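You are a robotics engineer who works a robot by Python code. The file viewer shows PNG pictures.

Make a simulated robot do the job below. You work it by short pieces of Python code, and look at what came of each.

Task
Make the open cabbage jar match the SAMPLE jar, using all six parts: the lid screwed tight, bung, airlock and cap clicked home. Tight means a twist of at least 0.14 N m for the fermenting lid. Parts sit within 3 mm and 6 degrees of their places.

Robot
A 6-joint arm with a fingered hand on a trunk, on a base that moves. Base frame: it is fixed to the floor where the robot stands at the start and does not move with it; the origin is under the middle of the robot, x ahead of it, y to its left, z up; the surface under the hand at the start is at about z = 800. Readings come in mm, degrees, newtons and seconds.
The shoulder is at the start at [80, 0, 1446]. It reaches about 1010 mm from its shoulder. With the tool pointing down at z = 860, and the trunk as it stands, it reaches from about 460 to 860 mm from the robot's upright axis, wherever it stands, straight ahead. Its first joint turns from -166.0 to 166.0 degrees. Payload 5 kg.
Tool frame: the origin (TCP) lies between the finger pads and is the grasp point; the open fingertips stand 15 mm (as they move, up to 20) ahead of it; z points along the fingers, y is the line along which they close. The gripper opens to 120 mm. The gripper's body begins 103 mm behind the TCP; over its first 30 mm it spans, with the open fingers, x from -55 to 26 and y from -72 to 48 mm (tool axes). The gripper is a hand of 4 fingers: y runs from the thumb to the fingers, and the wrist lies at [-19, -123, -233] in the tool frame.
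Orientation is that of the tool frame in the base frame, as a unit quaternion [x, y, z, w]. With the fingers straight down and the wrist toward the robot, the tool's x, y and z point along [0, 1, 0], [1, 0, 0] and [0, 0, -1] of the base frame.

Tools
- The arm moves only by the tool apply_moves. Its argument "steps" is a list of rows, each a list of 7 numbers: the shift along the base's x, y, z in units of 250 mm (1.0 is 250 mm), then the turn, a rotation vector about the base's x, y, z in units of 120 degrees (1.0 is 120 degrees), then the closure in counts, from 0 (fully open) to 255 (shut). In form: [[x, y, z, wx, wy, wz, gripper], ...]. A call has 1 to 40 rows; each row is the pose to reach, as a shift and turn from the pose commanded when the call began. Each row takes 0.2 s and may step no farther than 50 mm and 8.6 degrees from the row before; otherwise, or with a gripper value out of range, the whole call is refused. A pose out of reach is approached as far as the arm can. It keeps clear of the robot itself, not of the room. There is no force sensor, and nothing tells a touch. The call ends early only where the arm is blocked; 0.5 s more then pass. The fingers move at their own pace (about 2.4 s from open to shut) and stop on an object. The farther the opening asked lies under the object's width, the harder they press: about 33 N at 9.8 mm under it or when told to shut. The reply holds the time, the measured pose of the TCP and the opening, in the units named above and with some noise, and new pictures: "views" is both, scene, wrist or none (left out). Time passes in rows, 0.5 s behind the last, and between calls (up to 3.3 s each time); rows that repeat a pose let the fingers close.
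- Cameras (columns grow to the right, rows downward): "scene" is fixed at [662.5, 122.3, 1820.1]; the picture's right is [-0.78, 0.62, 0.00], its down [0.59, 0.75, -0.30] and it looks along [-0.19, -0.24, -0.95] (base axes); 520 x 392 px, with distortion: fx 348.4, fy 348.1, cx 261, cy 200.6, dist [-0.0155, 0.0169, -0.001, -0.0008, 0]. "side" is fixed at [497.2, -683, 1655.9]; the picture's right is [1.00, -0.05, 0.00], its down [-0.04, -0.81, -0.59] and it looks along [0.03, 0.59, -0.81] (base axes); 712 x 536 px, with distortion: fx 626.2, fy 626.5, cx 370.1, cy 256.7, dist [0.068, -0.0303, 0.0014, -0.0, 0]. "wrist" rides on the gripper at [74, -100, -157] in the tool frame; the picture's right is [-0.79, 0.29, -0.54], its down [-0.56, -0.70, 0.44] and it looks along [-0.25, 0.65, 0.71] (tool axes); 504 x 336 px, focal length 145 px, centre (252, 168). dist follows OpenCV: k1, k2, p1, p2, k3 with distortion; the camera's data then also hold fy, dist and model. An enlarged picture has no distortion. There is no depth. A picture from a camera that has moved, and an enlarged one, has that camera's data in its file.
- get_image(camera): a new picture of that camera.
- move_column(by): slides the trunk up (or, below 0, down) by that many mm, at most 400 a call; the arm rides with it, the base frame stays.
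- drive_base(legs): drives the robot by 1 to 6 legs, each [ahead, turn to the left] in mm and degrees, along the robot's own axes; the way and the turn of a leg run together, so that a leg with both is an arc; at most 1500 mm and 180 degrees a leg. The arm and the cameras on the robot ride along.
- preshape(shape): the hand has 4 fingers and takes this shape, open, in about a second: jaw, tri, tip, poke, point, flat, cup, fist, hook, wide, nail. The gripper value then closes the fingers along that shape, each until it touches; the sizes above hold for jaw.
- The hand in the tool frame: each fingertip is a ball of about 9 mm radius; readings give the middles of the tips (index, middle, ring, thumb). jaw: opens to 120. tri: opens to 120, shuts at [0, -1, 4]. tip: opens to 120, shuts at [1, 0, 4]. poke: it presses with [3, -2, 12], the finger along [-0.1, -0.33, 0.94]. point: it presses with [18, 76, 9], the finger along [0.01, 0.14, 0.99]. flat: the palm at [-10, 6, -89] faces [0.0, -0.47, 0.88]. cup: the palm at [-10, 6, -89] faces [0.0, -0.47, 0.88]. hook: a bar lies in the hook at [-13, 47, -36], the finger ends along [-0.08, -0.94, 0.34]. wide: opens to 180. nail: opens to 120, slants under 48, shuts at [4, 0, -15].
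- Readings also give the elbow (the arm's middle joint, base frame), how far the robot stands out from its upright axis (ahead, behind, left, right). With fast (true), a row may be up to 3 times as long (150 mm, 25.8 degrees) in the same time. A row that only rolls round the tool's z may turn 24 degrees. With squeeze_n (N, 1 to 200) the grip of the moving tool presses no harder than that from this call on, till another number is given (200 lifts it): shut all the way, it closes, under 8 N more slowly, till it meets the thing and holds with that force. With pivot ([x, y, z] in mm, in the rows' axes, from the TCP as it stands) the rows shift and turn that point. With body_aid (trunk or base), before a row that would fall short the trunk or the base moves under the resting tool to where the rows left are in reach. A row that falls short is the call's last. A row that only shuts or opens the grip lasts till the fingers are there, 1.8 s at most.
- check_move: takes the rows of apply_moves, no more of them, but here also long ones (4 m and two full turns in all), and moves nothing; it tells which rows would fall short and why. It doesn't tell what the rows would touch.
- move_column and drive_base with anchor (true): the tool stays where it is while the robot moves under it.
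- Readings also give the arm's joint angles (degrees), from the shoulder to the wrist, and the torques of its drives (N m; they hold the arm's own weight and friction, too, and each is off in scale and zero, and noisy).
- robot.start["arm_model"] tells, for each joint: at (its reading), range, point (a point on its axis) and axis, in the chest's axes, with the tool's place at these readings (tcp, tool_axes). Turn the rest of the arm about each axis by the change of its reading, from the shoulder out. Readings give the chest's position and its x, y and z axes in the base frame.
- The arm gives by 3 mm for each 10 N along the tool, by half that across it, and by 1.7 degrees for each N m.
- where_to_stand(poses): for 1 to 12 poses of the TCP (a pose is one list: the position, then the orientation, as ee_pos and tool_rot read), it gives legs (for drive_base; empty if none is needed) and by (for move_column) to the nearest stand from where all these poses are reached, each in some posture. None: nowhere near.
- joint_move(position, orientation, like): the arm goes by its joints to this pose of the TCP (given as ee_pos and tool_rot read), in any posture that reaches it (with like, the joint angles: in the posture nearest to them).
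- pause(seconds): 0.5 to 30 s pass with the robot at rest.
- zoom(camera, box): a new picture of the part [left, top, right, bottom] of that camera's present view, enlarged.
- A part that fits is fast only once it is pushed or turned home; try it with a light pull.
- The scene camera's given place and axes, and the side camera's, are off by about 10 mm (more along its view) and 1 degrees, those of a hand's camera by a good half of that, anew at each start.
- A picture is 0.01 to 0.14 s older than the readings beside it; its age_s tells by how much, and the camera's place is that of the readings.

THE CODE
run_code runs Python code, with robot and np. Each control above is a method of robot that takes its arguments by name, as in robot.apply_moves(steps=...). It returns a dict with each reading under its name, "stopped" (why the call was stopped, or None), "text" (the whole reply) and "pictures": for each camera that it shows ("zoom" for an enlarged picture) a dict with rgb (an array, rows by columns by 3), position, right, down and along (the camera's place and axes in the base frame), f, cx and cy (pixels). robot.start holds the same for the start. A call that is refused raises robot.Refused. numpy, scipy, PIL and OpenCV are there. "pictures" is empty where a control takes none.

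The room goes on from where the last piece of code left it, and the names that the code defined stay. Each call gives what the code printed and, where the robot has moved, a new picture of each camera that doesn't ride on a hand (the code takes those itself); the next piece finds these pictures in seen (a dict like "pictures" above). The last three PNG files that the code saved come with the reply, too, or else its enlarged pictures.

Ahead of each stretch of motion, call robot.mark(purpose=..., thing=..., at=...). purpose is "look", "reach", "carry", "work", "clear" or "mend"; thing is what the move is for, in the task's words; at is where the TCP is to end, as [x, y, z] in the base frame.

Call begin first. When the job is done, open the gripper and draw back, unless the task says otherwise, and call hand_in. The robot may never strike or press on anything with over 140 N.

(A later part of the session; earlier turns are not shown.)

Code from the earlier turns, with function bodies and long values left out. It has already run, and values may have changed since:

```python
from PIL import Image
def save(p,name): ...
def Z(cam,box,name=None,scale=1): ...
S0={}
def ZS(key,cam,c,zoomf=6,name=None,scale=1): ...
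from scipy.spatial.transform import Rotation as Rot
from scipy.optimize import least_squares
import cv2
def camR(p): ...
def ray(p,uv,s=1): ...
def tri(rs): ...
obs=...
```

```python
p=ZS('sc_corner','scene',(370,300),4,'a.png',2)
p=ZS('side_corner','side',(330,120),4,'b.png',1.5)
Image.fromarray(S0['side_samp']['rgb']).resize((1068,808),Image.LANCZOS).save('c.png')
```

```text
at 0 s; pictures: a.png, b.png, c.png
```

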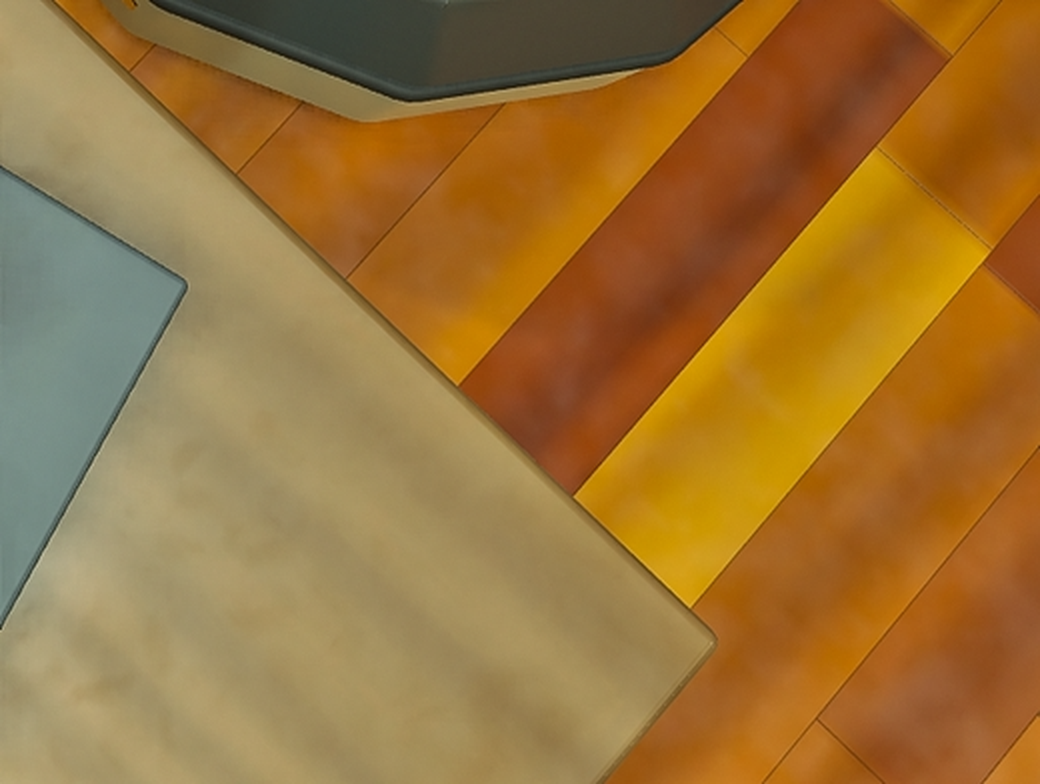

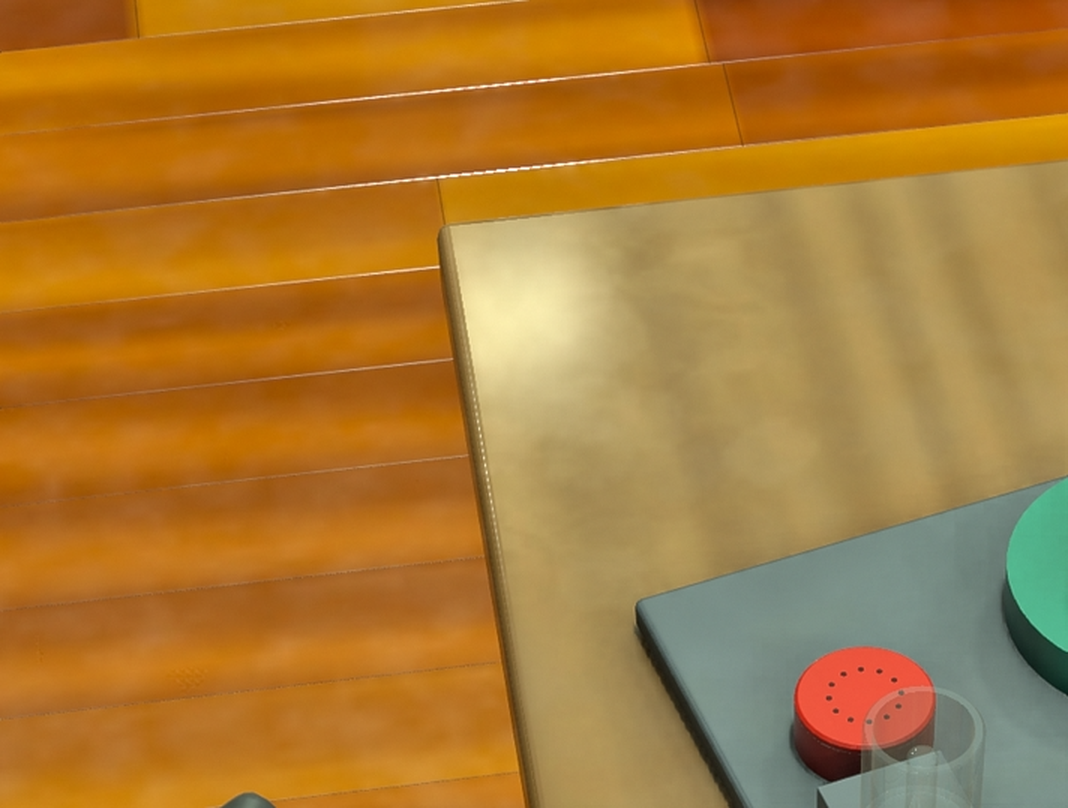

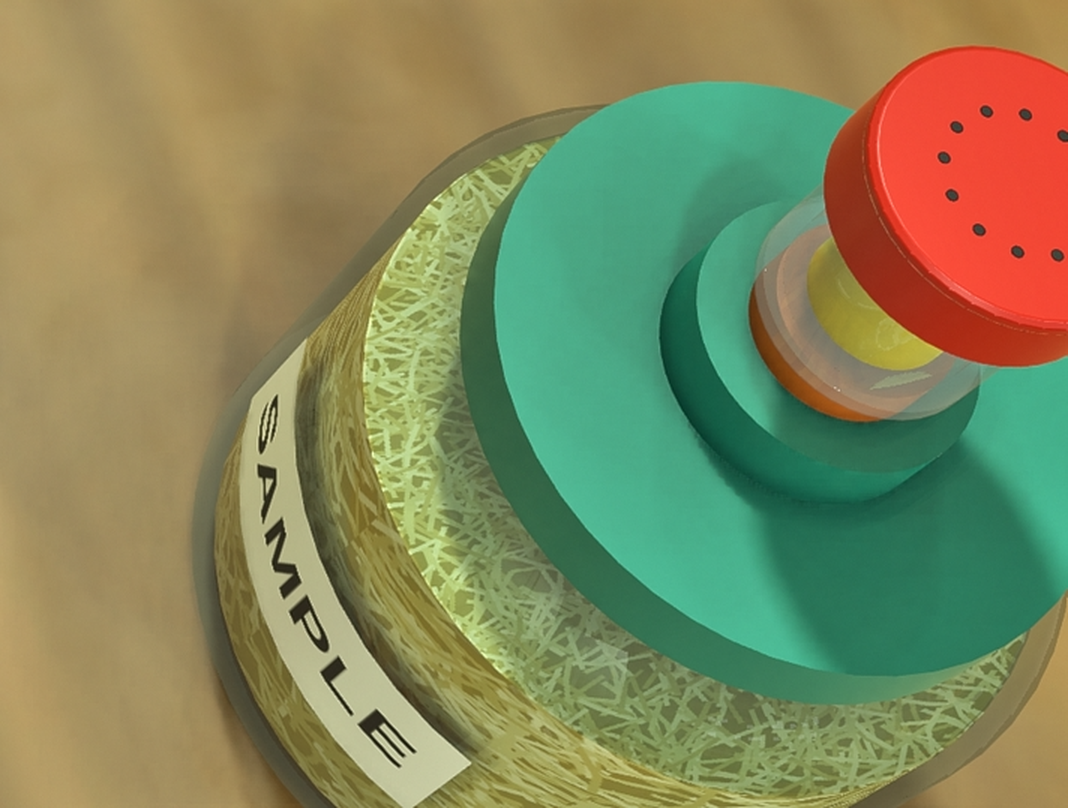

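```python
for i in range(3):
    r=robot.get_image(camera='wrist'); print({k:v for k,v in r.items() if k!='pictures'}); p=r['pictures']['wrist']; print(p['position'],p['right'],p['down'],p['along'],p['age_s'])
r=robot.check_move(steps=[[0,0,0,0,0,0,0]]); print(r)
p=ZS('side_scap','side',(690,448),6,'a.png',1.5)
Image.fromarray(S0['sc_samp']['rgb']).resize((1040,784),Image.LANCZOS).save('b.png')
Image.fromarray(S0['wr_samp']['rgb']).resize((1008,672),Image.LANCZOS).save('c.png')
```

```text
{'stopped': None, 'text': 'taken', 'taken': ''}
[ 457.  -373.5 1274.7] [ 0.29 -0.79  0.54] [-0.7  -0.56 -0.44] [ 0.65 -0.25 -0.71] 0.014
{'stopped': None, 'text': 'taken', 'taken': ''}
[ 457.  -373.5 1274.7] [ 0.29 -0.79  0.54] [-0.7  -0.56 -0.44] [ 0.65 -0.25 -0.71] 0.014
{'stopped': None, 'text': 'taken', 'taken': ''}
[ 457.  -373.5 1274.7] [ 0.29 -0.79  0.54] [-0.7  -0.56 -0.44] [ 0.65 -0.25 -0.71] 0.014
{'stopped': None, 'text': 'every row is in reach\nfingertips at the last pose, as now bent (base frame): [[625.0, -440.0, 1115.0], [626.0, -462.0, 1114.0], [626.0, -484.0, 1119.0], [488.0, -448.0, 1117.0]]', 'every row is in reach': '', 'fingertips at the last pose, as now bent (base frame)': [[625.0, -440.0, 1115.0], [626.0, -462.0, 1114.0], [626.0, -484.0, 1119.0], [488.0, -448.0, 1117.0]], 'pictures': {}}
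at 0 s; pictures: scene, side, a.png, b.png, c.png
```

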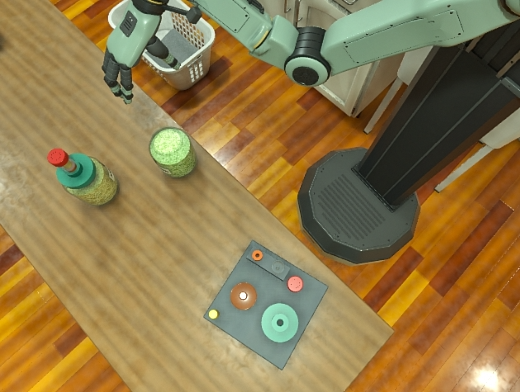

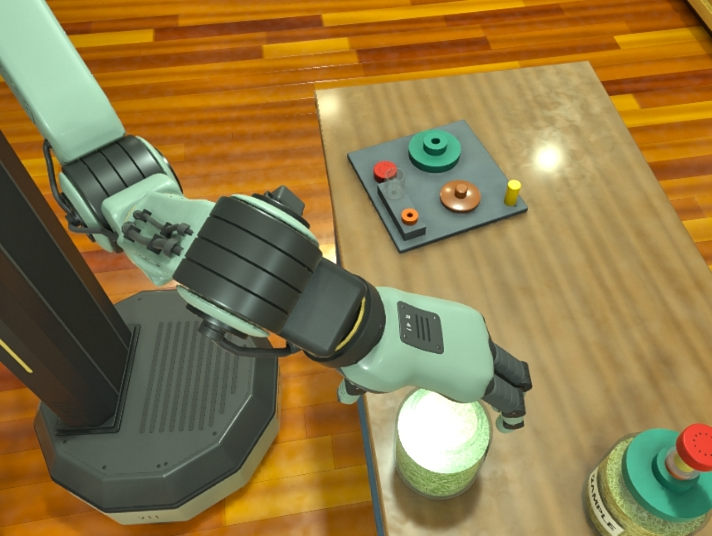

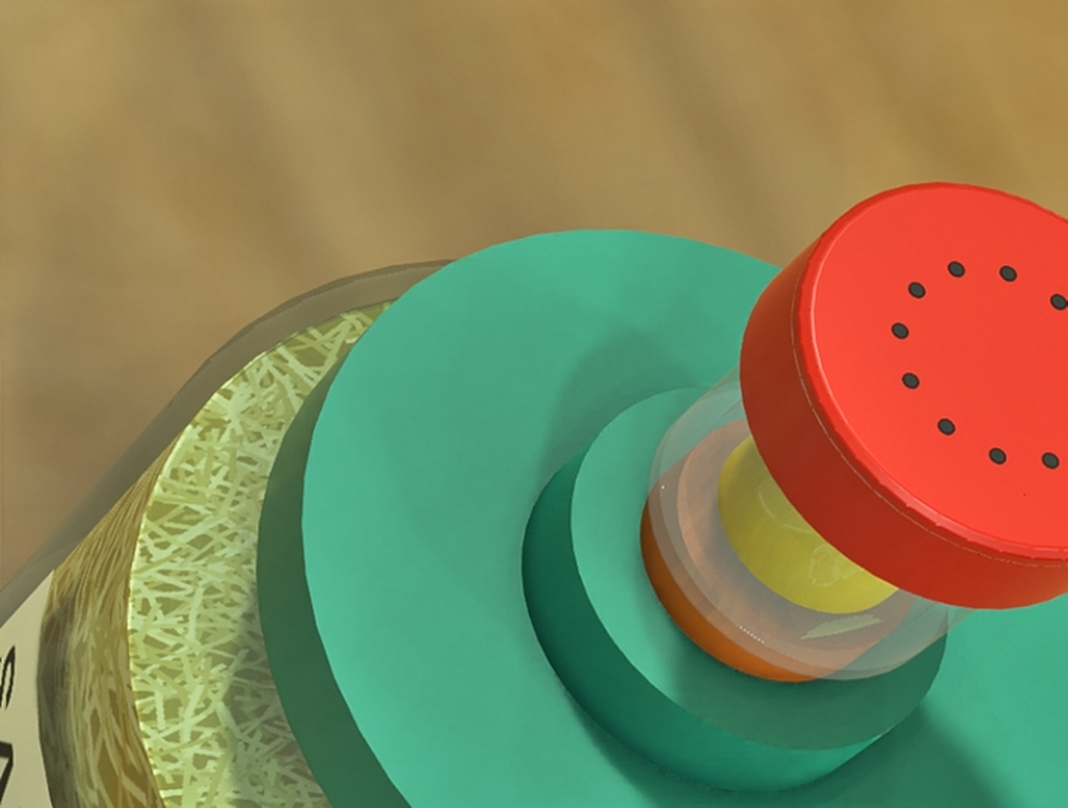

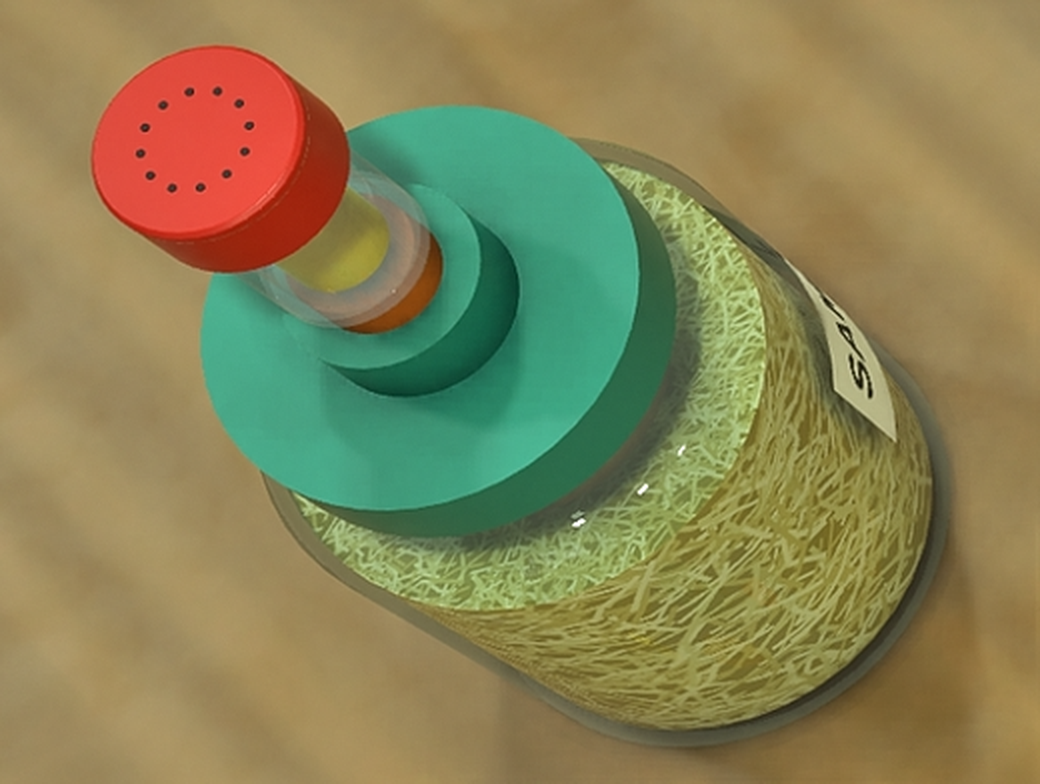

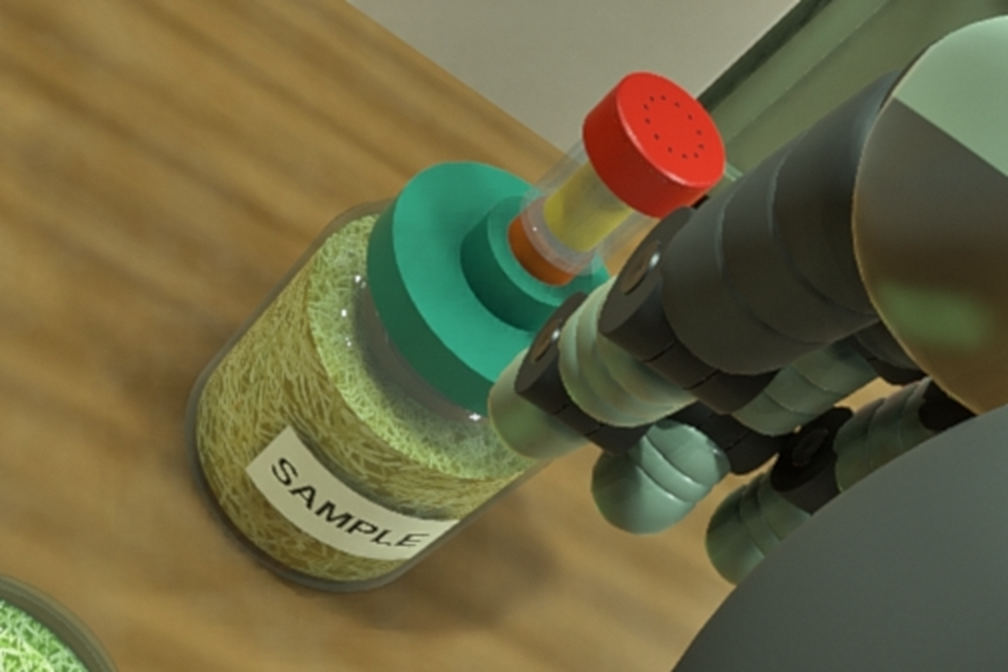

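```python
am=robot.start['arm_model']
w0=robot.start['pictures']['wrist']
Rch=np.array(robot.start['chest axes']).T
Rt0=Rch@np.array(am['tool_axes']).T
U,_,Vt=np.linalg.svd(Rt0);Rt0=U@Vt
R_tc=Rt0.T@camR(w0); t_tc=np.array([74,-100,-157.])
print(R_tc.T, np.array(w0['position'])-Rt0@t_tc)
def toolpose(w):
    R=camR(w)@R_tc.T; return R, np.array(w['position'],float)-R@t_tc
V={}
def addview(key,p,cam,tool):
    q=dict(p); q['cam']=cam; q['tool']=tool; q['R']=camR(p); q['o']=np.array(p['position'],float); V[key]=q; return q
T0=toolpose(w0)
for k,p in S0.items():
    addview(k,p,{'sc':'scene','side':'side','wr':'wrist'}[k.split('_')[0]],T0)
def tool_now():
    return toolpose(robot.get_image(camera='wrist')['pictures']['wrist'])
def ZV(key,cam,c,zoomf=6,name=None,scale=None):
    if scale is None: scale={'scene':2,'side':1.5,'wrist':2}[cam]
    p=ZS(key,cam,c,zoomf,name,scale)
    return addview(key,p,cam,tool_now())
SC={'scene':2,'side':1.5,'wrist':2}
P={}   # params name -> array
PRI={} # priors name -> (mean, sigma)
for c,(st,sr) in {'scene':([10,10,20],1.0),'side':([10,10,20],1.0),'wrist':([5,5,8],0.55)}.items():
    P['cam_'+c]=np.zeros(6); PRI['cam_'+c]=(np.zeros(6),np.array(st+[sr]*3,float))
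def campose(v,P):
    c=P['cam_'+v['cam']]
    return v['R']@Rot.from_rotvec(np.radians(c[3:])).as_matrix(), v['o']+v['R']@c[:3]
def proj(v,X,P_=None):
    R,o=campose(v,P if P_ is None else P_)
    Y=(np.atleast_2d(X)-o)@R
    return np.stack([Y[:,0]/Y[:,2]*v['f']+v['cx'],Y[:,1]/Y[:,2]*v['f']+v['cy']],1)
def rays(v,uv,P_=None):
    R,o=campose(v,P if P_ is None else P_)
    uv=np.atleast_2d(uv)
    d=np.stack([(uv[:,0]-v['cx'])/v['f'],(uv[:,1]-v['cy'])/v['f'],np.ones(len(uv))],1)@R.T
    return o,d/np.linalg.norm(d,axis=1,keepdims=True)
def unsc(v,uv): return (np.array(uv,float)+0.5)/SC[v['cam']]-0.5
def onz(key,uv,z,disp=True):
    v=V[key]; o,d=rays(v,unsc(v,uv) if disp else uv); return (o+d*((z-o[2])/d[:,2])[:,None]).squeeze()
OBS=[]  # (point name, view key, uv, sigma mm)
def addpt(name,lst,sig=0.4):
    for k,uv in lst: OBS.append((name,k,unsc(V[k],uv),sig))
    if name not in P:
        rs=[]
        for k,uv in lst:
            o,d=rays(V[k],unsc(V[k],uv)); rs.append((o,d[0]))
        X=tri(rs)[0]
        if name.startswith('T_'):
            R,t=V[lst[0][0]]['tool']; X=R.T@(X-t)
        P[name]=X
EXTRA=[]
def ptres(P,name,k,uv,sig):
    v=V[k]; X=P[name]
    if name.startswith('T_'): X=v['tool'][0]@X+v['tool'][1]
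    R,o=campose(v,P); Y=(X-o)@R
    return (np.array([Y[0]/Y[2]-(uv[0]-v['cx'])/v['f'],Y[1]/Y[2]-(uv[1]-v['cy'])/v['f']])*Y[2])/sig
CIR=[] # (axis name, circle name, view, uv array, sigma)
def cirres(P,ax,cn,k,uv,sig):
    v=V[k]; o,d=rays(v,uv,P); z,r=P[cn]
    X=o+d*((z-o[2])/d[:,2])[:,None]
    e=X[:,:2]-P[ax]; n=np.linalg.norm(e,axis=1); nn=e/n[:,None]
    # scale to the distance across the ray
    tg=np.stack([-nn[:,1],nn[:,0],0*n],1); m=np.cross(tg,d); m/=np.linalg.norm(m,axis=1,keepdims=True)
    s=np.abs(m[:,0]*nn[:,0]+m[:,1]*nn[:,1])
    return (n-r)*s/sig/np.sqrt(max(len(uv)/6,1))
def solve(free=None,verbose=True):
    names=[n for n in P if free is None or n in free]
    idx=np.cumsum([0]+[len(P[n]) for n in names])
    def unp(x):
        Q=dict(P)
        for i,n in enumerate(names): Q[n]=x[idx[i]:idx[i+1]]
        return Q
    ns=set(names)
    ob=[o for o in OBS if free is None or o[0] in ns or 'cam_'+V[o[1]]['cam'] in ns]
    ci=[o for o in CIR if free is None or o[0] in ns or o[1] in ns or 'cam_'+V[o[2]]['cam'] in ns]
    def f(x):
        Q=unp(x); r=[]
        for o in ob: r.append(ptres(Q,*o))
        for o in ci: r.append(cirres(Q,*o))
        for n,(m,s) in PRI.items():
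            if n in ns: r.append((Q[n]-m)/s)
        for e in EXTRA: r.append(np.atleast_1d(e(Q)))
        return np.concatenate(r)
    s=least_squares(f,np.concatenate([P[n] for n in names]),loss='soft_l1',f_scale=2.0,x_scale='jac')
    Q=unp(s.x)
    for n in names: P[n]=np.array(Q[n])
    try:
        sd=np.sqrt(np.diag(np.linalg.pinv(s.jac.T@s.jac)))
    except Exception: sd=np.zeros(len(s.x))
    if verbose:
        print('cost',s.cost,len(s.fun))
        for i,n in enumerate(names): print(n,P[n],'+-',sd[idx[i]:idx[i+1]])
    return s
for k,o in obs.items(): addpt(k,[(a,b) for a,b,c in o],0.4 if k!='air' else 1.0)
addpt('T_sA',[('sc_plate',(580,244)),('side_plate',(371,220))],0.3)
addpt('T_sB',[('sc_plate',(489.5,411)),('side_plate',(661,321))],0.3)
addpt('T_sC',[('sc_plate',(412,317)),('side_plate',(693,582.5))],0.3)
addpt('T_sD',[('sc_plate',(500,151.5)),('side_plate',(395.5,486.5))],0.3)
addpt('scap',[('sc_samp',(195,139.5)),('side_scap',((957+1050.5)/2,(269.5+460.5)/2)),('wr_samp',(674,126))],0.5)
addpt('tabc',[('sc_corner',(712,642)),('side_corner',(449,228))],1.5)
addpt('trc1',[('sc_corner',(183,286)),('side_corner',(643,603))],1.0)
addpt('trc3',[('sc_w',(108,480)),('side_w',(946,561)),('wr_tray',(818,243))],1.0)
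addpt('slab',[('sc_samp',(895,440)),('wr_samp',(247,471))],0.7)
addpt('slab2',[('sc_samp',(834,390)),('wr_samp',(290,426)),('side_samp',(307,338))],1.0)
# fingertips
ft=robot.start['fingertips']
P['T_idx0']=np.array(ft[0]);PRI['T_idx0']=(np.array(ft[0]),np.ones(3)*0.3)
P['T_th0']=np.array(ft[3]);PRI['T_th0']=(np.array(ft[3]),np.ones(3)*0.3)
P['T_mid0']=np.array(ft[1]);PRI['T_mid0']=(np.array(ft[1]),np.ones(3)*0.3)
P['T_rg0']=np.array(ft[2]);PRI['T_rg0']=(np.array(ft[2]),np.ones(3)*0.3)
EXTRA.append(lambda Q: np.array([Q['r1'][2]-Q['r2'][2],Q['r1'][2]-Q['r3'][2],Q['r1'][2]-Q['r4'][2]])/0.1)
EXTRA.append(lambda Q: (Q['trc1'][2]-Q['trc3'][2])/0.7)
s=solve()
def overlay(key,items,name,box=None):
    v=V[key]; sc=SC[v['cam']]
    im=cv2.resize(np.asarray(v['rgb']).astype(np.uint8),None,fx=sc,fy=sc,interpolation=cv2.INTER_CUBIC).copy()
    for it in items:
        kind=it[0]
        if kind=='ball':
            X,r=it[1],it[2]; R,o=campose(v,P); d=X-o; d/=np.linalg.norm(d); a=np.cross(d,[0.3,0.5,0.7]);a/=np.linalg.norm(a);b=np.cross(d,a)
            th=np.linspace(0,2*np.pi,40)[:,None]; uv=proj(v,X+r*(np.cos(th)*a+np.sin(th)*b))
        elif kind=='cir':
            x,y,z,r=it[1]; th=np.linspace(0,2*np.pi,90); uv=proj(v,np.stack([x+r*np.cos(th),y+r*np.sin(th),z+0*th],1))
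        elif kind=='pts': uv=proj(v,it[1])
        elif kind=='uv': uv=np.atleast_2d(it[1])
        col=it[-1] if isinstance(it[-1],tuple) and len(it[-1])==3 and len(it)>2 and kind!='ball' or (kind=='ball' and len(it)>3) else (255,0,255)
        for q in (uv+0.5)*sc-0.5:
            if np.all(np.abs(q)<5000): cv2.circle(im,(int(round(q[0]*16)),int(round(q[1]*16))),20,col,-1,cv2.LINE_AA,4)
    Image.fromarray(im).save(name)
balls=[('ball',T0[0]@np.array(f)+T0[1],9) for f in ft]
overlay('sc_hand',balls,'a.png');overlay('side_hand',balls,'b.png');overlay('wr_tips',balls,'c.png')
```

```text
[[-0.79  0.29 -0.54]
 [-0.56 -0.7   0.44]
 [-0.25  0.65  0.71]] [ 556.95 -447.54 1117.68]
cost 3.3409834545893613 130
cam_scene [-1.22  2.21 14.68 -0.21 -0.87  0.08] +- [ 6.83  7.95 14.27  0.41  0.31  0.41]
cam_side [ -2.81  -2.23 -12.83  -0.06  -0.28  -0.36] +- [ 6.16  5.69 11.79  0.29  0.36  0.37]
cam_wrist [ 0.15 -0.2   0.44 -0.05  0.38 -0.12] +- [4.57 4.48 6.25 0.36 0.4  0.36]
cap [557.74 115.24 831.25] +- [ 7.01 10.92 11.73]
bung [591.86  -8.4  847.33] +- [ 6.87  8.71 11.31]
r1 [541.27  74.69 834.27] +- [ 6.78 10.19 11.58]
r2 [578.96  88.13 834.27] +- [ 7.07 10.44 11.58]
r3 [619.04 -24.96 834.26] +- [ 7.13  8.47 11.58]
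r4 [581.65 -38.41 834.26] +- [ 6.75  8.22 11.58]
knob [688.29  52.23 844.39] +- [ 8.09  9.79 11.45]
float [777.16  41.69 859.54] +- [ 9.3   9.65 11.24]
lid [654.15 166.49 848.7 ] +- [ 7.99 11.87 11.5 ]
air [569.95  53.21 880.72] +- [ 6.8   9.7  10.83]
T_sA [  -3.32  -28.45 -159.  ] +- [5.3  5.34 5.86]
T_sB [  -3.2    -3.3  -140.82] +- [5.3  5.49 5.89]
T_sC [ -27.67   -3.38 -140.84] +- [5.56 5.53 5.91]
T_sD [ -27.66  -28.39 -158.88] +- [5.55 5.38 5.87]
scap [ 840.77 -478.61 1037.27] +- [9.61 6.22 8.14]
tabc [426.81 377.75 800.38] +- [ 7.95 16.34 12.92]
trc1 [490.72 177.8  811.76] +- [ 7.06 12.2  12.19]
trc3 [807.17  27.91 811.74] +- [ 9.94  9.61 12.19]
slab [ 788.35 -448.19  839.89] +- [ 9.31  6.21 11.87]
slab2 [ 788.44 -447.53  875.9 ] +- [ 9.12  6.09 11.01]
T_idx0 [ 7.7 68.2  4.3] +- [0.3 0.3 0.3]
T_th0 [ -0.3 -69.7   2.3] +- [0.3 0.3 0.3]
T_mid0 [-13.9  68.8   5. ] +- [0.3 0.3 0.3]
T_rg0 [-36.2  68.6  -0.1] +- [0.3 0.3 0.3]
at 0 s; pictures: a.png, b.png, c.png
```

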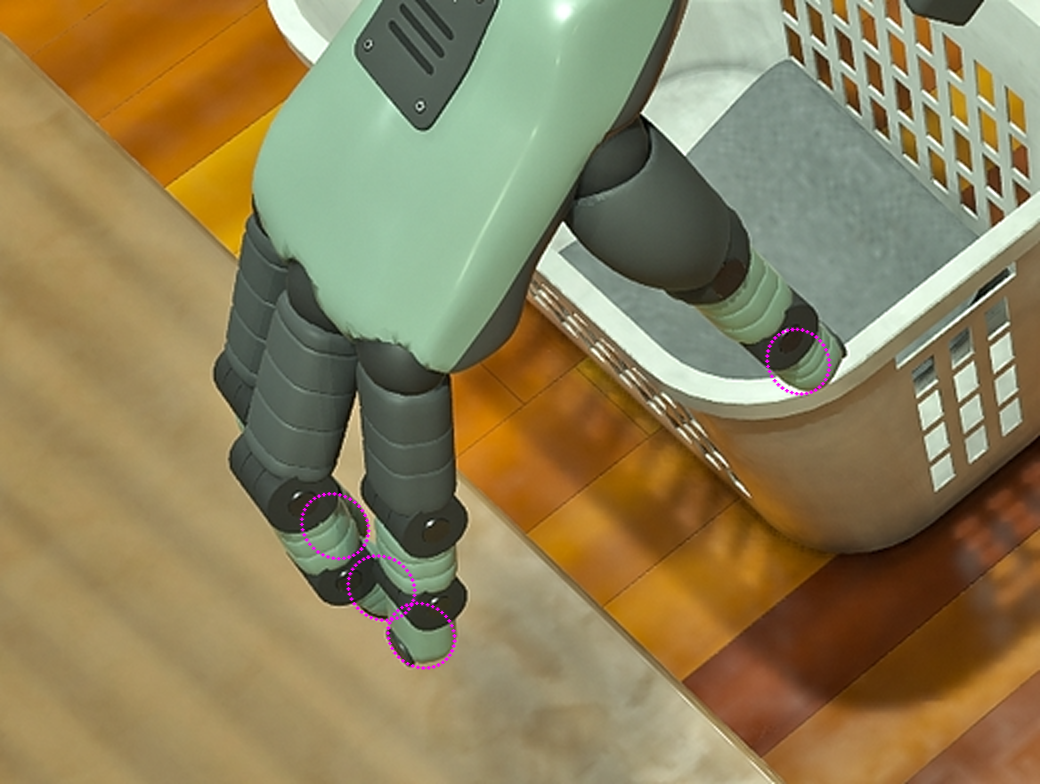

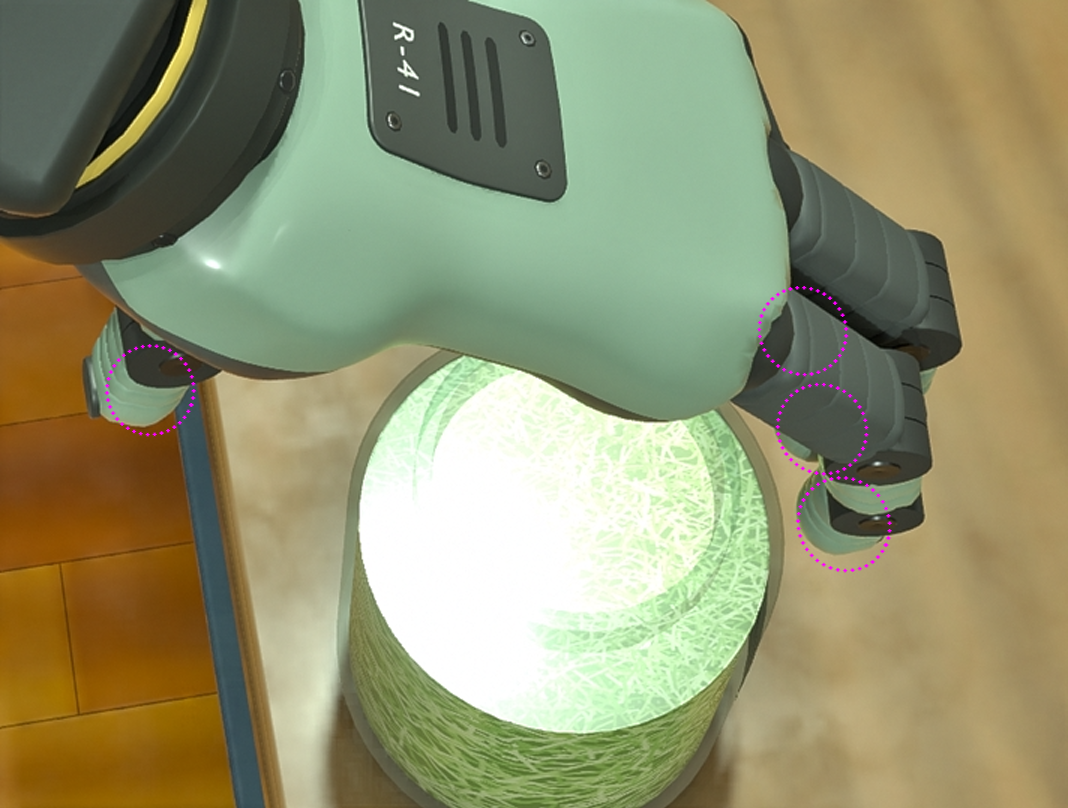

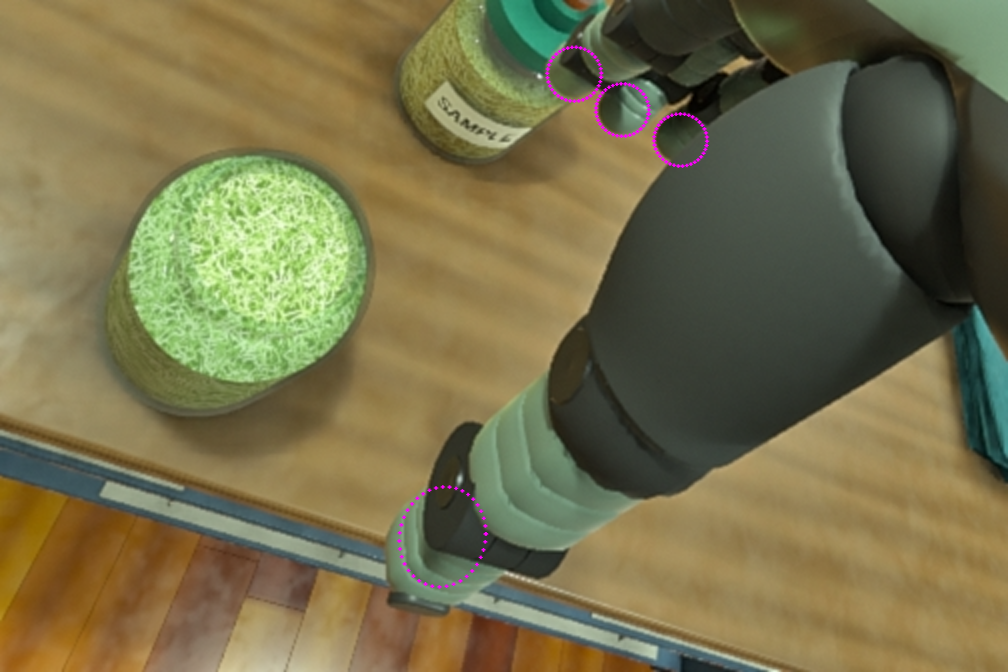

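```python
addpt('T_idx0',[('sc_hand',(423,632)),('wr_tips',(575,71))],1.5)
addpt('T_th0',[('sc_hand',(806,359)),('side_hand',(144,384)),('wr_tips',(434,546))],2)
addpt('T_rg0',[('side_hand',(840,513)),('wr_tips',(683,135))],1.5)
addpt('T_mid0',[('wr_tips',(625,107))],1.5)
s=solve(verbose=False)
from scipy.ndimage import map_coordinates, gaussian_filter
def snap(key,x,y,z,r,arcs=((0,360),),w=6,step=4,thr=6):
    v=V[key]; im=gaussian_filter(np.asarray(v['rgb']).astype(float),(0.7,0.7,0)); H,W=im.shape[:2]
    out=[]
    for a0,a1 in arcs:
        for a in np.radians(np.arange(a0,a1,step)):
            c=lambda a:[x+r*np.cos(a),y+r*np.sin(a),z]
            q=proj(v,[c(a),c(a+0.01)]); t=q[1]-q[0]; t/=np.linalg.norm(t); n=np.array([t[1],-t[0]])
            s_=np.arange(-w,w+0.01,0.25)
            if not(w+2<q[0][0]<W-w-2 and w+2<q[0][1]<H-w-2): continue
            pr=0
            for dt in (-1.5,0,1.5):
                pts=q[0]+s_[:,None]*n+dt*t
                pr=pr+np.stack([map_coordinates(im[:,:,ch],[pts[:,1],pts[:,0]],order=1) for ch in range(3)],1)/3
            g=np.linalg.norm(np.gradient(pr,0.25,axis=0),axis=1)
            i=np.argmax(g)
            if g[i]<thr or i<2 or i>len(g)-3: continue
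            lo=max(i-4,0);hi=min(i+5,len(g)); ww=np.maximum(g[lo:hi]-0.6*g[i],0)
            out.append(q[0]+n*(s_[lo:hi]@ww/ww.sum()))
    return np.array(out)
def addcir(ax,cn,key,uv,sig=0.3,disp=True):
    uv=unsc(V[key],uv) if disp else np.array(uv)
    CIR.append((ax,cn,key,uv,sig))
def newc(ax,xy=None,**cs):
    if xy is not None: P[ax]=np.array(xy,float)
    for k,v in cs.items(): P[ax+'.'+k]=np.array(v,float)
# lid on tray
newc('L',P['lid'][:2],top=[830,53],bot=[812,53],boss=[848,23],ch=[848,10],hole=[846,8.5])
addcir('L','L.top','side_lid',[(299,360),(766,372),(540,532),(520,201),(400,497),(690,487),(330,280),(700,257)])
addcir('L','L.top','sc_w',[(683,535),(866,344),(866,733),(737,399),(737,673)])
addcir('L','L.bot','side_lid',[(540,594),(400,561),(680,556),(320,490)])
addcir('L','L.boss','side_lid',[(432,300),(647,305),(542,379),(535,229)])
addcir('L','L.boss','sc_w',[(785,538),(953,538),(868,448),(868,628)])
addcir('L','L.ch','side_lid',[(495,302),(584,303),(538,271),(540,334)])
addcir('L','L.ch','sc_w',[(832,538),(904,538),(868,500),(868,576)])
EXTRA.append(lambda Q: np.array([Q['L.top'][1]-Q['L.bot'][1],Q['L.boss'][0]-Q['L.ch'][0],Q['L.hole'][0]-Q['L.ch'][0]+1.5])/0.1)
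addcir('L','L.hole','side_lid',[(500,306),(578,307),(538,279)])
Image.fromarray(S0['side_jar']['rgb']).resize((1068,808),Image.LANCZOS).save('b.png')
Image.fromarray(S0['wr_jar']['rgb']).resize((1008,672),Image.LANCZOS).save('c.png')
s=solve()
```

```text
cost 14.139987323584325 185
cam_scene [-6.49  5.27 22.04  0.11 -0.7   0.02] +- [4.67 5.33 7.44 0.31 0.24 0.33]
cam_side [ 1.71 -0.51 -7.93 -0.16 -0.53 -0.28] +- [2.77 2.63 5.22 0.2  0.27 0.3 ]
cam_wrist [ 0.43  0.22  4.29 -0.22  0.3  -0.29] +- [1.45 1.4  2.17 0.28 0.28 0.29]
cap [557.15 110.06 830.05] +- [3.6  5.41 3.78]
bung [591.24 -12.78 846.16] +- [2.93 4.25 3.44]
r1 [540.83  69.75 833.18] +- [3.38 5.05 3.56]
r2 [578.28  83.09 833.18] +- [3.45 5.16 3.56]
r3 [618.19 -29.27 833.17] +- [2.9  4.1  3.56]
r4 [581.07 -42.61 833.18] +- [2.78 3.99 3.56]
knob [686.97  47.52 842.8 ] +- [3.45 4.81 3.6 ]
float [775.31  37.14 857.56] +- [3.75 4.76 3.58]
lid [652.99 161.05 846.96] +- [3.97 5.84 3.79]
air [569.59  48.53 879.24] +- [3.27 4.84 3.61]
T_sA [  -4.31  -26.17 -156.2 ] +- [1.11 1.13 1.77]
T_sB [  -4.17   -1.26 -138.02] +- [1.03 1.03 1.65]
T_sC [ -28.49   -1.32 -138.12] +- [1.05 1.04 1.63]
T_sD [ -28.49  -26.09 -156.16] +- [1.13 1.14 1.74]
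scap [ 839.8  -479.37 1034.79] +- [2.59 1.71 1.95]
tabc [426.65 370.88 799.3 ] +- [5.34 8.27 5.25]
trc1 [490.36 172.32 810.39] +- [4.08 6.14 4.08]
trc3 [804.8   23.23 810.3 ] +- [3.97 4.79 4.07]
slab [ 786.47 -449.41  839.39] +- [2.56 1.84 3.81]
slab2 [ 786.94 -448.83  874.86] +- [2.44 1.71 3.32]
T_idx0 [ 7.69 68.19  4.3 ] +- [0.29 0.29 0.3 ]
T_th0 [ -0.29 -69.73   2.32] +- [0.3 0.3 0.3]
T_mid0 [-13.92  68.8    4.99] +- [0.3 0.3 0.3]
T_rg0 [-36.17  68.63  -0.13] +- [0.3 0.3 0.3]
L [652.89 160.99] +- [3.96 5.83]
L.top [830.07  48.3 ] +- [3.89 0.47]
L.bot [811.89  48.28] +- [3.98 0.48]
L.boss [846.9   21.96] +- [3.74 0.24]
L.ch [846.92   9.25] +- [3.74 0.15]
L.hole [845.44   8.09] +- [3.74 0.22]
at 0 s; pictures: b.png, c.png
```

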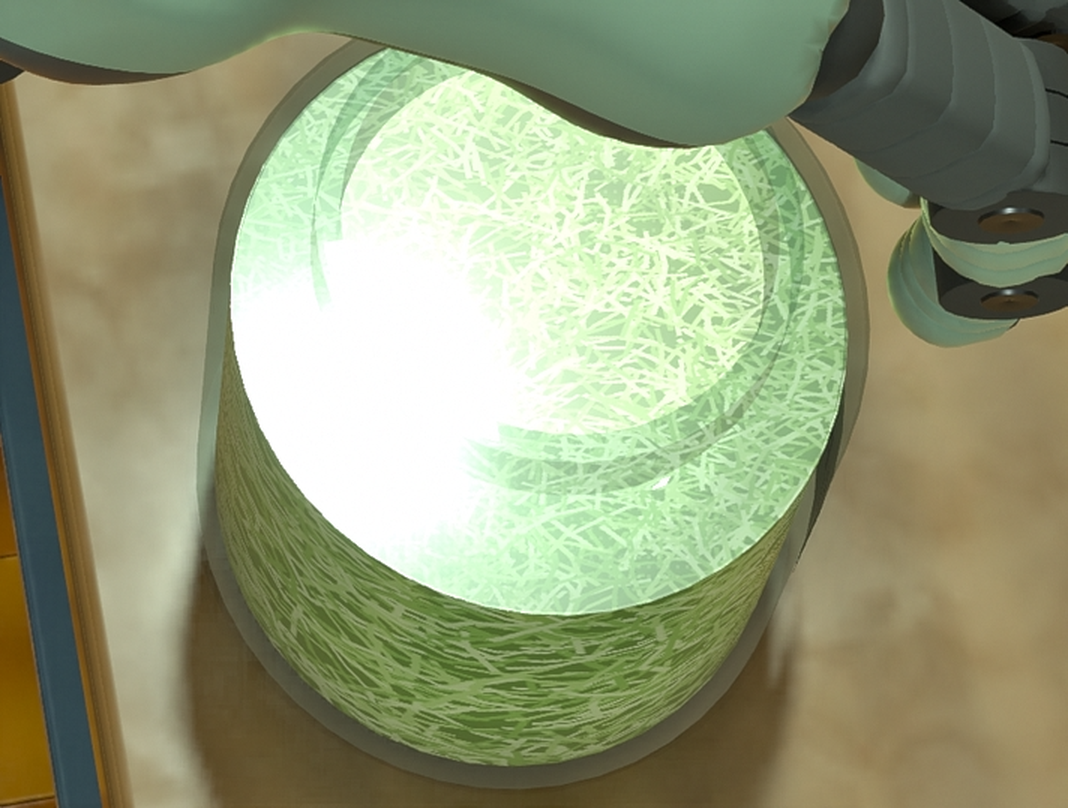

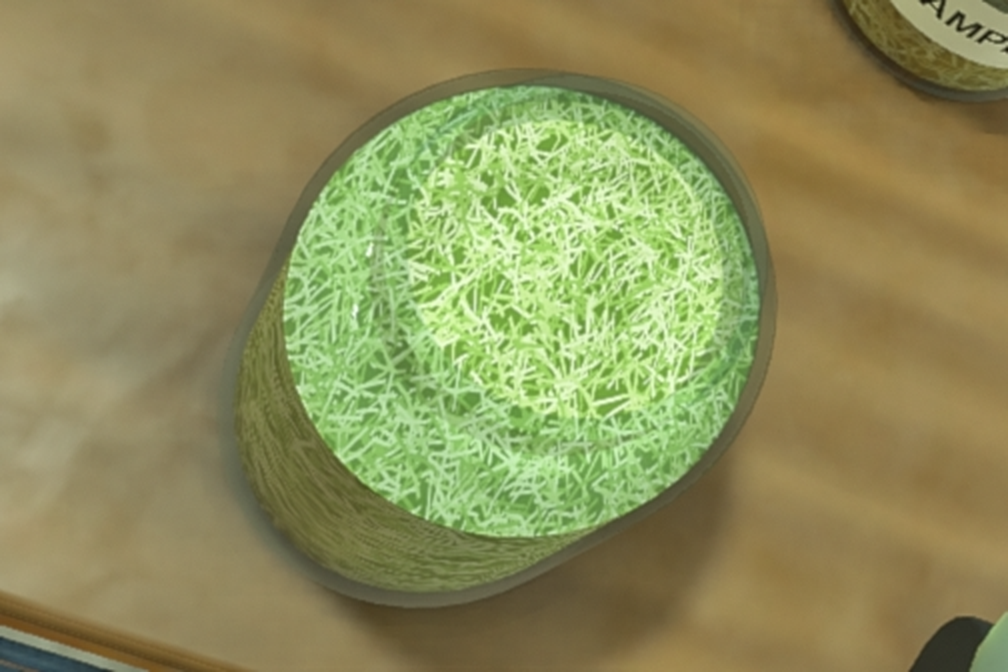

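```python
newc('J',[600,-345],cab=[900,57],cbot=[805,57],bot=[800,60],rimi=[935,40],rimo=[935,44])
addcir('J','J.cab','sc_jar',[(260,330),(734,300),(530,111),(475,542),(340,502),(650,470),(670,165),(330,187)],0.4)
addcir('J','J.cab','side_jar',[(231,290),(847,330),(565,615),(330,510),(760,540),(280,140),(810,185)],0.4)
addcir('J','J.cab','wr_jar',[(284,310),(758,290),(520,86),(520,537),(350,468),(690,478),(350,160),(690,150)],0.5)
addcir('J','J.cbot','sc_jar',[(595,691),(700,664),(780,592),(808,510),(500,672)],0.5)
addcir('J','J.cbot','side_jar',[(510,767),(380,735),(650,727),(280,648)],0.5)
addcir('J','J.cbot','wr_jar',[(420,590),(340,572),(270,505),(237,430)],0.7)
addcir('J','J.bot','sc_jar',[(595,709),(700,685),(790,612),(827,500),(480,685)],0.5)
addcir('J','J.bot','side_jar',[(510,789),(370,755),(660,748),(260,660),(205,540)],0.5)
addcir('J','J.rimi','side_jar',[(560,435),(500,424),(660,424),(740,365),(763,270),(740,180),(342,215),(370,135)],0.8)
addcir('J','J.rimi','sc_jar',[(440,397),(350,372),(560,355),(620,240)],1.0)
addcir('J','J.rimi','wr_jar',[(580,420),(470,378),(412,270),(700,355),(722,270)],1.0)
addcir('J','J.rimo','sc_jar',[(460,77),(380,92),(310,148),(268,215),(540,88)],0.5)
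EXTRA.append(lambda Q: np.array([Q['J.cab'][1]-Q['J.cbot'][1],(Q['J.rimi'][0]-Q['J.rimo'][0])/5])/0.2)
newc('S',P['scap'][:2],top=[945,48],bot=[927,48],boss=[962,22],bossb=[945,22],cab=[900,57],cbot=[805,57],bung=[962,15],capb=[1015,22],air=[975,18],fl=[978,10])
addcir('S','S.top','sc_samp',[(202,345),(638,280),(450,106),(385,510),(560,440),(250,455),(570,145)],0.4)
addcir('S','S.top','side_samp',[(496,290),(720,82),(580,130),(580,530),(870,675),(700,632),(1000,648)],0.4)
addcir('S','S.bot','sc_samp',[(678,320),(640,425),(560,500),(440,537)],0.4)
addcir('S','S.bot','side_samp',[(461,330),(500,490),(620,630),(840,705)],0.4)
addcir('S','S.boss','sc_samp',[(481,250),(450,325),(370,368),(460,203)],0.4)
addcir('S','S.boss','side_samp',[(697,290),(740,395),(860,471),(950,447),(720,230)],0.4)
addcir('S','S.bossb','sc_samp',[(519,285),(490,360),(410,395)],0.4)
addcir('S','S.bossb','side_samp',[(660,330),(700,430),(830,503)],0.4)
addcir('S','S.cab','sc_samp',[(765,350),(720,490),(620,575),(480,610),(700,210)],0.5)
addcir('S','S.cab','side_samp',[(365,370),(400,530),(520,695),(700,790),(420,215)],0.5)
addcir('S','S.bung','sc_samp',[(442,265),(425,310),(375,334)],0.4)
addcir('S','S.bung','side_scap',[(641,535),(680,628),(790,682)],0.4)
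addcir('S','S.capb','sc_samp',[(350,165),(320,232),(230,272)],0.4)
addcir('S','S.capb','side_scap',[(741,365),(790,500),(880,578),(995,609)],0.4)
addcir('S','S.air','side_scap',[(648,500),(690,605),(830,679),(930,645)],0.5)
addcir('S','S.air','sc_samp',[(430,240),(405,297),(335,327)],0.5)
addcir('S','S.fl','side_scap',[(720,500),(755,573),(840,612)],0.5)
addcir('S','S.fl','sc_samp',[(388,240),(372,275),(330,293)],0.5)
del P['S.cbot']
EXTRA.append(lambda Q: np.array([*(Q['S']-Q['scap'][:2]),Q['S.top'][1]-Q['L.top'][1],Q['S.bot'][1]-Q['L.top'][1],Q['S.bossb'][0]-Q['S.top'][0],Q['S.boss'][1]-Q['L.boss'][1],Q['S.bossb'][1]-Q['L.boss'][1],Q['S.cab'][1]-Q['J.cab'][1],Q['S.bung'][0]-Q['S.boss'][0]])/0.2)
newc('B',P['bung'][:2],top=[846,15],bot=[833,15],ch=[846,6.5])
addcir('B','B.top','side_rack',[(547,537),(697,537),(622,479),(622,595)])
addcir('B','B.top','sc_rack',[(223,214),(345,214),(284,153),(284,276)])
addcir('B','B.bot','side_rack',[(620,634),(570,618),(670,618)])
addcir('B','B.ch','side_rack',[(591,536),(654,536),(622,512),(622,560)])
newc('A',P['air'][:2],top=[879,18.5],topi=[879,16],bot=[833,18.5],tube=[870,4.5],hole=[833,5.5])
addcir('A','A.top','side_rack',[(398,180),(581,178),(490,111)],0.5)
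addcir('A','A.top','sc_rack',[(452,349),(610,349),(531,269),(531,428)],0.5)
addcir('A','A.topi','side_rack',[(411,178),(567,176),(490,120),(490,236)],0.6)
addcir('A','A.bot','side_rack',[(483,405),(420,383),(545,383),(393,335)],0.5)
addcir('A','A.bot','sc_rack',[(526,449),(470,425),(580,427)],0.5)
addcir('A','A.hole','side_rack',[(455,338),(509,338),(482,318),(482,358)],0.5)
addcir('A','A.tube','side_rack',[(464,216),(511,216),(488,199)],0.7)
PRI['A.tube']=(np.array([870,4.7]),np.array([30,0.5]))
newc('C',P['cap'][:2],top=[829,22],bot=[811,22])
addcir('C','C.top','sc_rack',[(646,556),(831,556),(738,461)],0.4)
addcir('C','C.top','side_rack',[(296,130),(507,130),(402,53)],0.5)
addcir('C','C.bot','side_rack',[(300,212),(325,240),(350,253)],0.5)
newc('F',P['float'][:2],top=[856,11],bot=[811,11])
addcir('F','F.top','side_w',[(768,358),(885,358),(827,313)],0.4)
addcir('F','F.top','sc_w',[(160,452),(200,407),(200,497)],0.4)
addcir('F','F.bot','side_w',[(790,551),(730,505),(750,539),(830,535)],0.4)
newc('W',P['knob'][:2],edge=[820,34],bot=[811,34],k=[840,11],kb=[826,11])
addcir('W','W.edge','side_w',[(156,445),(523,455),(345,590),(220,549),(470,551)],0.4)
addcir('W','W.edge','sc_w',[(373,272),(636,272),(504,136),(504,409)],0.5)
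addcir('W','W.bot','side_w',[(345,616),(220,576),(470,574)],0.4)
addcir('W','W.k','side_w',[(293,390),(407,390)],0.4)
addcir('W','W.k','sc_w',[(458,268),(499,226),(499,310)],0.4)
addcir('W','W.kb','side_w',[(345,483),(286,440),(305,471),(385,468)],0.4)
EXTRA.append(lambda Q: np.array([Q['B.top'][1]-Q['B.bot'][1],Q['B.top'][1]-Q['S.bung'][1],Q['B.top'][0]-Q['B.ch'][0],Q['A.top'][0]-Q['A.topi'][0],Q['A.top'][1]-Q['A.bot'][1],Q['A.top'][1]-Q['S.air'][1],Q['A.hole'][0]-Q['r1'][2],
   Q['C.top'][1]-Q['C.bot'][1],Q['C.top'][1]-Q['S.capb'][1],*(Q['C']-Q['cap'][:2]),Q['F.top'][1]-Q['F.bot'][1],Q['F.top'][1]-Q['S.fl'][1],*(Q['F']-Q['float'][:2]),Q['W.edge'][1]-Q['W.bot'][1],*(Q['W']-Q['knob'][:2]),Q['W.k'][1]-Q['W.kb'][1]])/0.2)
EXTRA.append(lambda Q: np.array([Q['L.bot'][0]-Q['F.bot'][0],Q['L.bot'][0]-Q['C.bot'][0]])/0.5)
import time;t=time.time();s=solve();print(time.time()-t)
def circs(ax,col=(255,0,255)): return [('cir',[*P[ax],*P[n]],col) for n in P if n.startswith(ax+'.')]
overlay('sc_jar',circs('J'),'a.png');overlay('side_jar',circs('J'),'b.png');overlay('wr_samp',circs('S'),'c.png')
```

```text
cost 81.3575095911291 440
cam_scene [-5.55  0.56 30.24 -0.06 -0.95  0.04] +- [4.02 3.63 7.02 0.14 0.15 0.32]
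cam_side [-0.1   0.41 -2.74 -0.22 -0.37 -0.35] +- [1.94 1.8  5.06 0.1  0.21 0.28]
cam_wrist [ 0.63 -0.06  6.32 -0.26  0.35 -0.33] +- [1.   1.24 1.97 0.23 0.19 0.26]
cap [557.91 104.86 831.56] +- [3.42 5.01 3.29]
bung [591.71 -16.88 847.88] +- [2.75 3.92 3.05]
r1 [541.81  64.76 835.04] +- [3.21 4.66 3.14]
r2 [578.93  78.01 835.04] +- [3.28 4.76 3.14]
r3 [618.47 -33.24 835.04] +- [2.7  3.78 3.14]
r4 [581.65 -46.45 835.04] +- [2.58 3.66 3.14]
knob [686.65  42.89 844.54] +- [3.27 4.47 3.13]
float [774.25  32.68 859.14] +- [3.57 4.45 3.05]
lid [652.94 155.44 848.54] +- [3.81 5.45 3.22]
air [570.12  43.85 880.49] +- [3.14 4.53 3.22]
T_sA [  -4.13  -26.8  -154.26] +- [0.92 0.92 1.68]
T_sB [  -4.04   -2.04 -136.32] +- [0.86 0.86 1.57]
T_sC [ -28.16   -2.1  -136.4 ] +- [0.9  0.87 1.56]
T_sD [ -28.11  -26.72 -154.2 ] +- [0.95 0.93 1.67]
scap [ 837.56 -479.51 1035.81] +- [2.54 1.68 1.61]
tabc [428.77 363.1  800.81] +- [5.17 7.66 4.6 ]
trc1 [491.88 166.38 812.17] +- [3.89 5.67 3.6 ]
trc3 [803.76  18.94 812.12] +- [3.72 4.45 3.58]
slab [ 785.82 -450.18  841.01] +- [2.28 1.62 3.44]
slab2 [ 785.83 -449.33  876.71] +- [2.26 1.54 3.05]
T_idx0 [ 7.69 68.16  4.3 ] +- [0.29 0.3  0.3 ]
T_th0 [ -0.29 -69.67   2.33] +- [0.3 0.3 0.3]
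T_mid0 [-13.92  68.8    4.98] +- [0.3 0.3 0.3]
T_rg0 [-36.17  68.59  -0.12] +- [0.3 0.3 0.3]
L [652.87 155.38] +- [3.8  5.44]
L.top [831.79  47.89] +- [3.3  0.44]
L.bot [813.79  47.88] +- [3.41 0.45]
L.boss [848.48  21.77] +- [3.16 0.22]
L.ch [848.5    9.18] +- [3.16 0.14]
L.hole [847.02   8.03] +- [3.16 0.22]
J [ 598.8  -404.19] +- [0.95 0.91]
J.cab [905.91  55.91] +- [2.47 0.51]
J.cbot [809.13  55.66] +- [3.49 0.56]
J.bot [802.49  58.44] +- [3.8  0.73]
J.rimi [938.75  36.27] +- [2.45 0.46]
J.rimo [939.22  46.04] +- [2.61 0.95]
S [ 837.54 -479.56] +- [2.54 1.68]
S.top [949.35  47.94] +- [2.17 0.44]
S.bot [930.73  47.88] +- [2.35 0.48]
S.boss [967.13  21.88] +- [2.05 0.25]
S.bossb [949.42  21.62] +- [2.18 0.27]
S.cab [903.86  55.85] +- [2.6  0.53]
S.bung [967.08  14.01] +- [2.05 0.23]
S.capb [1017.29   21.01] +- [1.75 0.33]
S.air [978.57  17.23] +- [2.02 0.27]
S.fl [983.16  10.91] +- [2.   0.27]
B [591.71 -16.99] +- [2.74 3.91]
B.top [847.63  13.95] +- [3.02 0.17]
B.bot [836.16  13.93] +- [3.14 0.26]
B.ch [847.66   5.83] +- [3.02 0.18]
A [570.04  43.88] +- [3.07 4.45]
A.top [880.61  17.19] +- [2.82 0.23]
A.topi [880.61  14.69] +- [2.82 0.37]
A.bot [836.09  17.2 ] +- [3.21 0.26]
A.tube [869.85   4.58] +- [3.05 0.37]
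A.hole [835.11   5.23] +- [3.15 0.3 ]
C [557.88 104.87] +- [3.42 5.01]
C.top [830.77  21.01] +- [3.34 0.28]
C.bot [813.77  21.04] +- [3.41 0.33]
F [774.2   32.72] +- [3.57 4.45]
F.top [858.15  10.92] +- [3.07 0.2 ]
F.bot [813.88  10.81] +- [3.41 0.25]
W [686.63  42.89] +- [3.27 4.47]
W.edge [824.56  35.56] +- [3.29 0.37]
W.bot [816.88  35.52] +- [3.37 0.42]
W.k [842.61  10.89] +- [3.48 0.2 ]
W.kb [826.98  10.83] +- [3.28 0.26]
60.84754395484924
at 0 s; pictures: a.png, b.png, c.png
```

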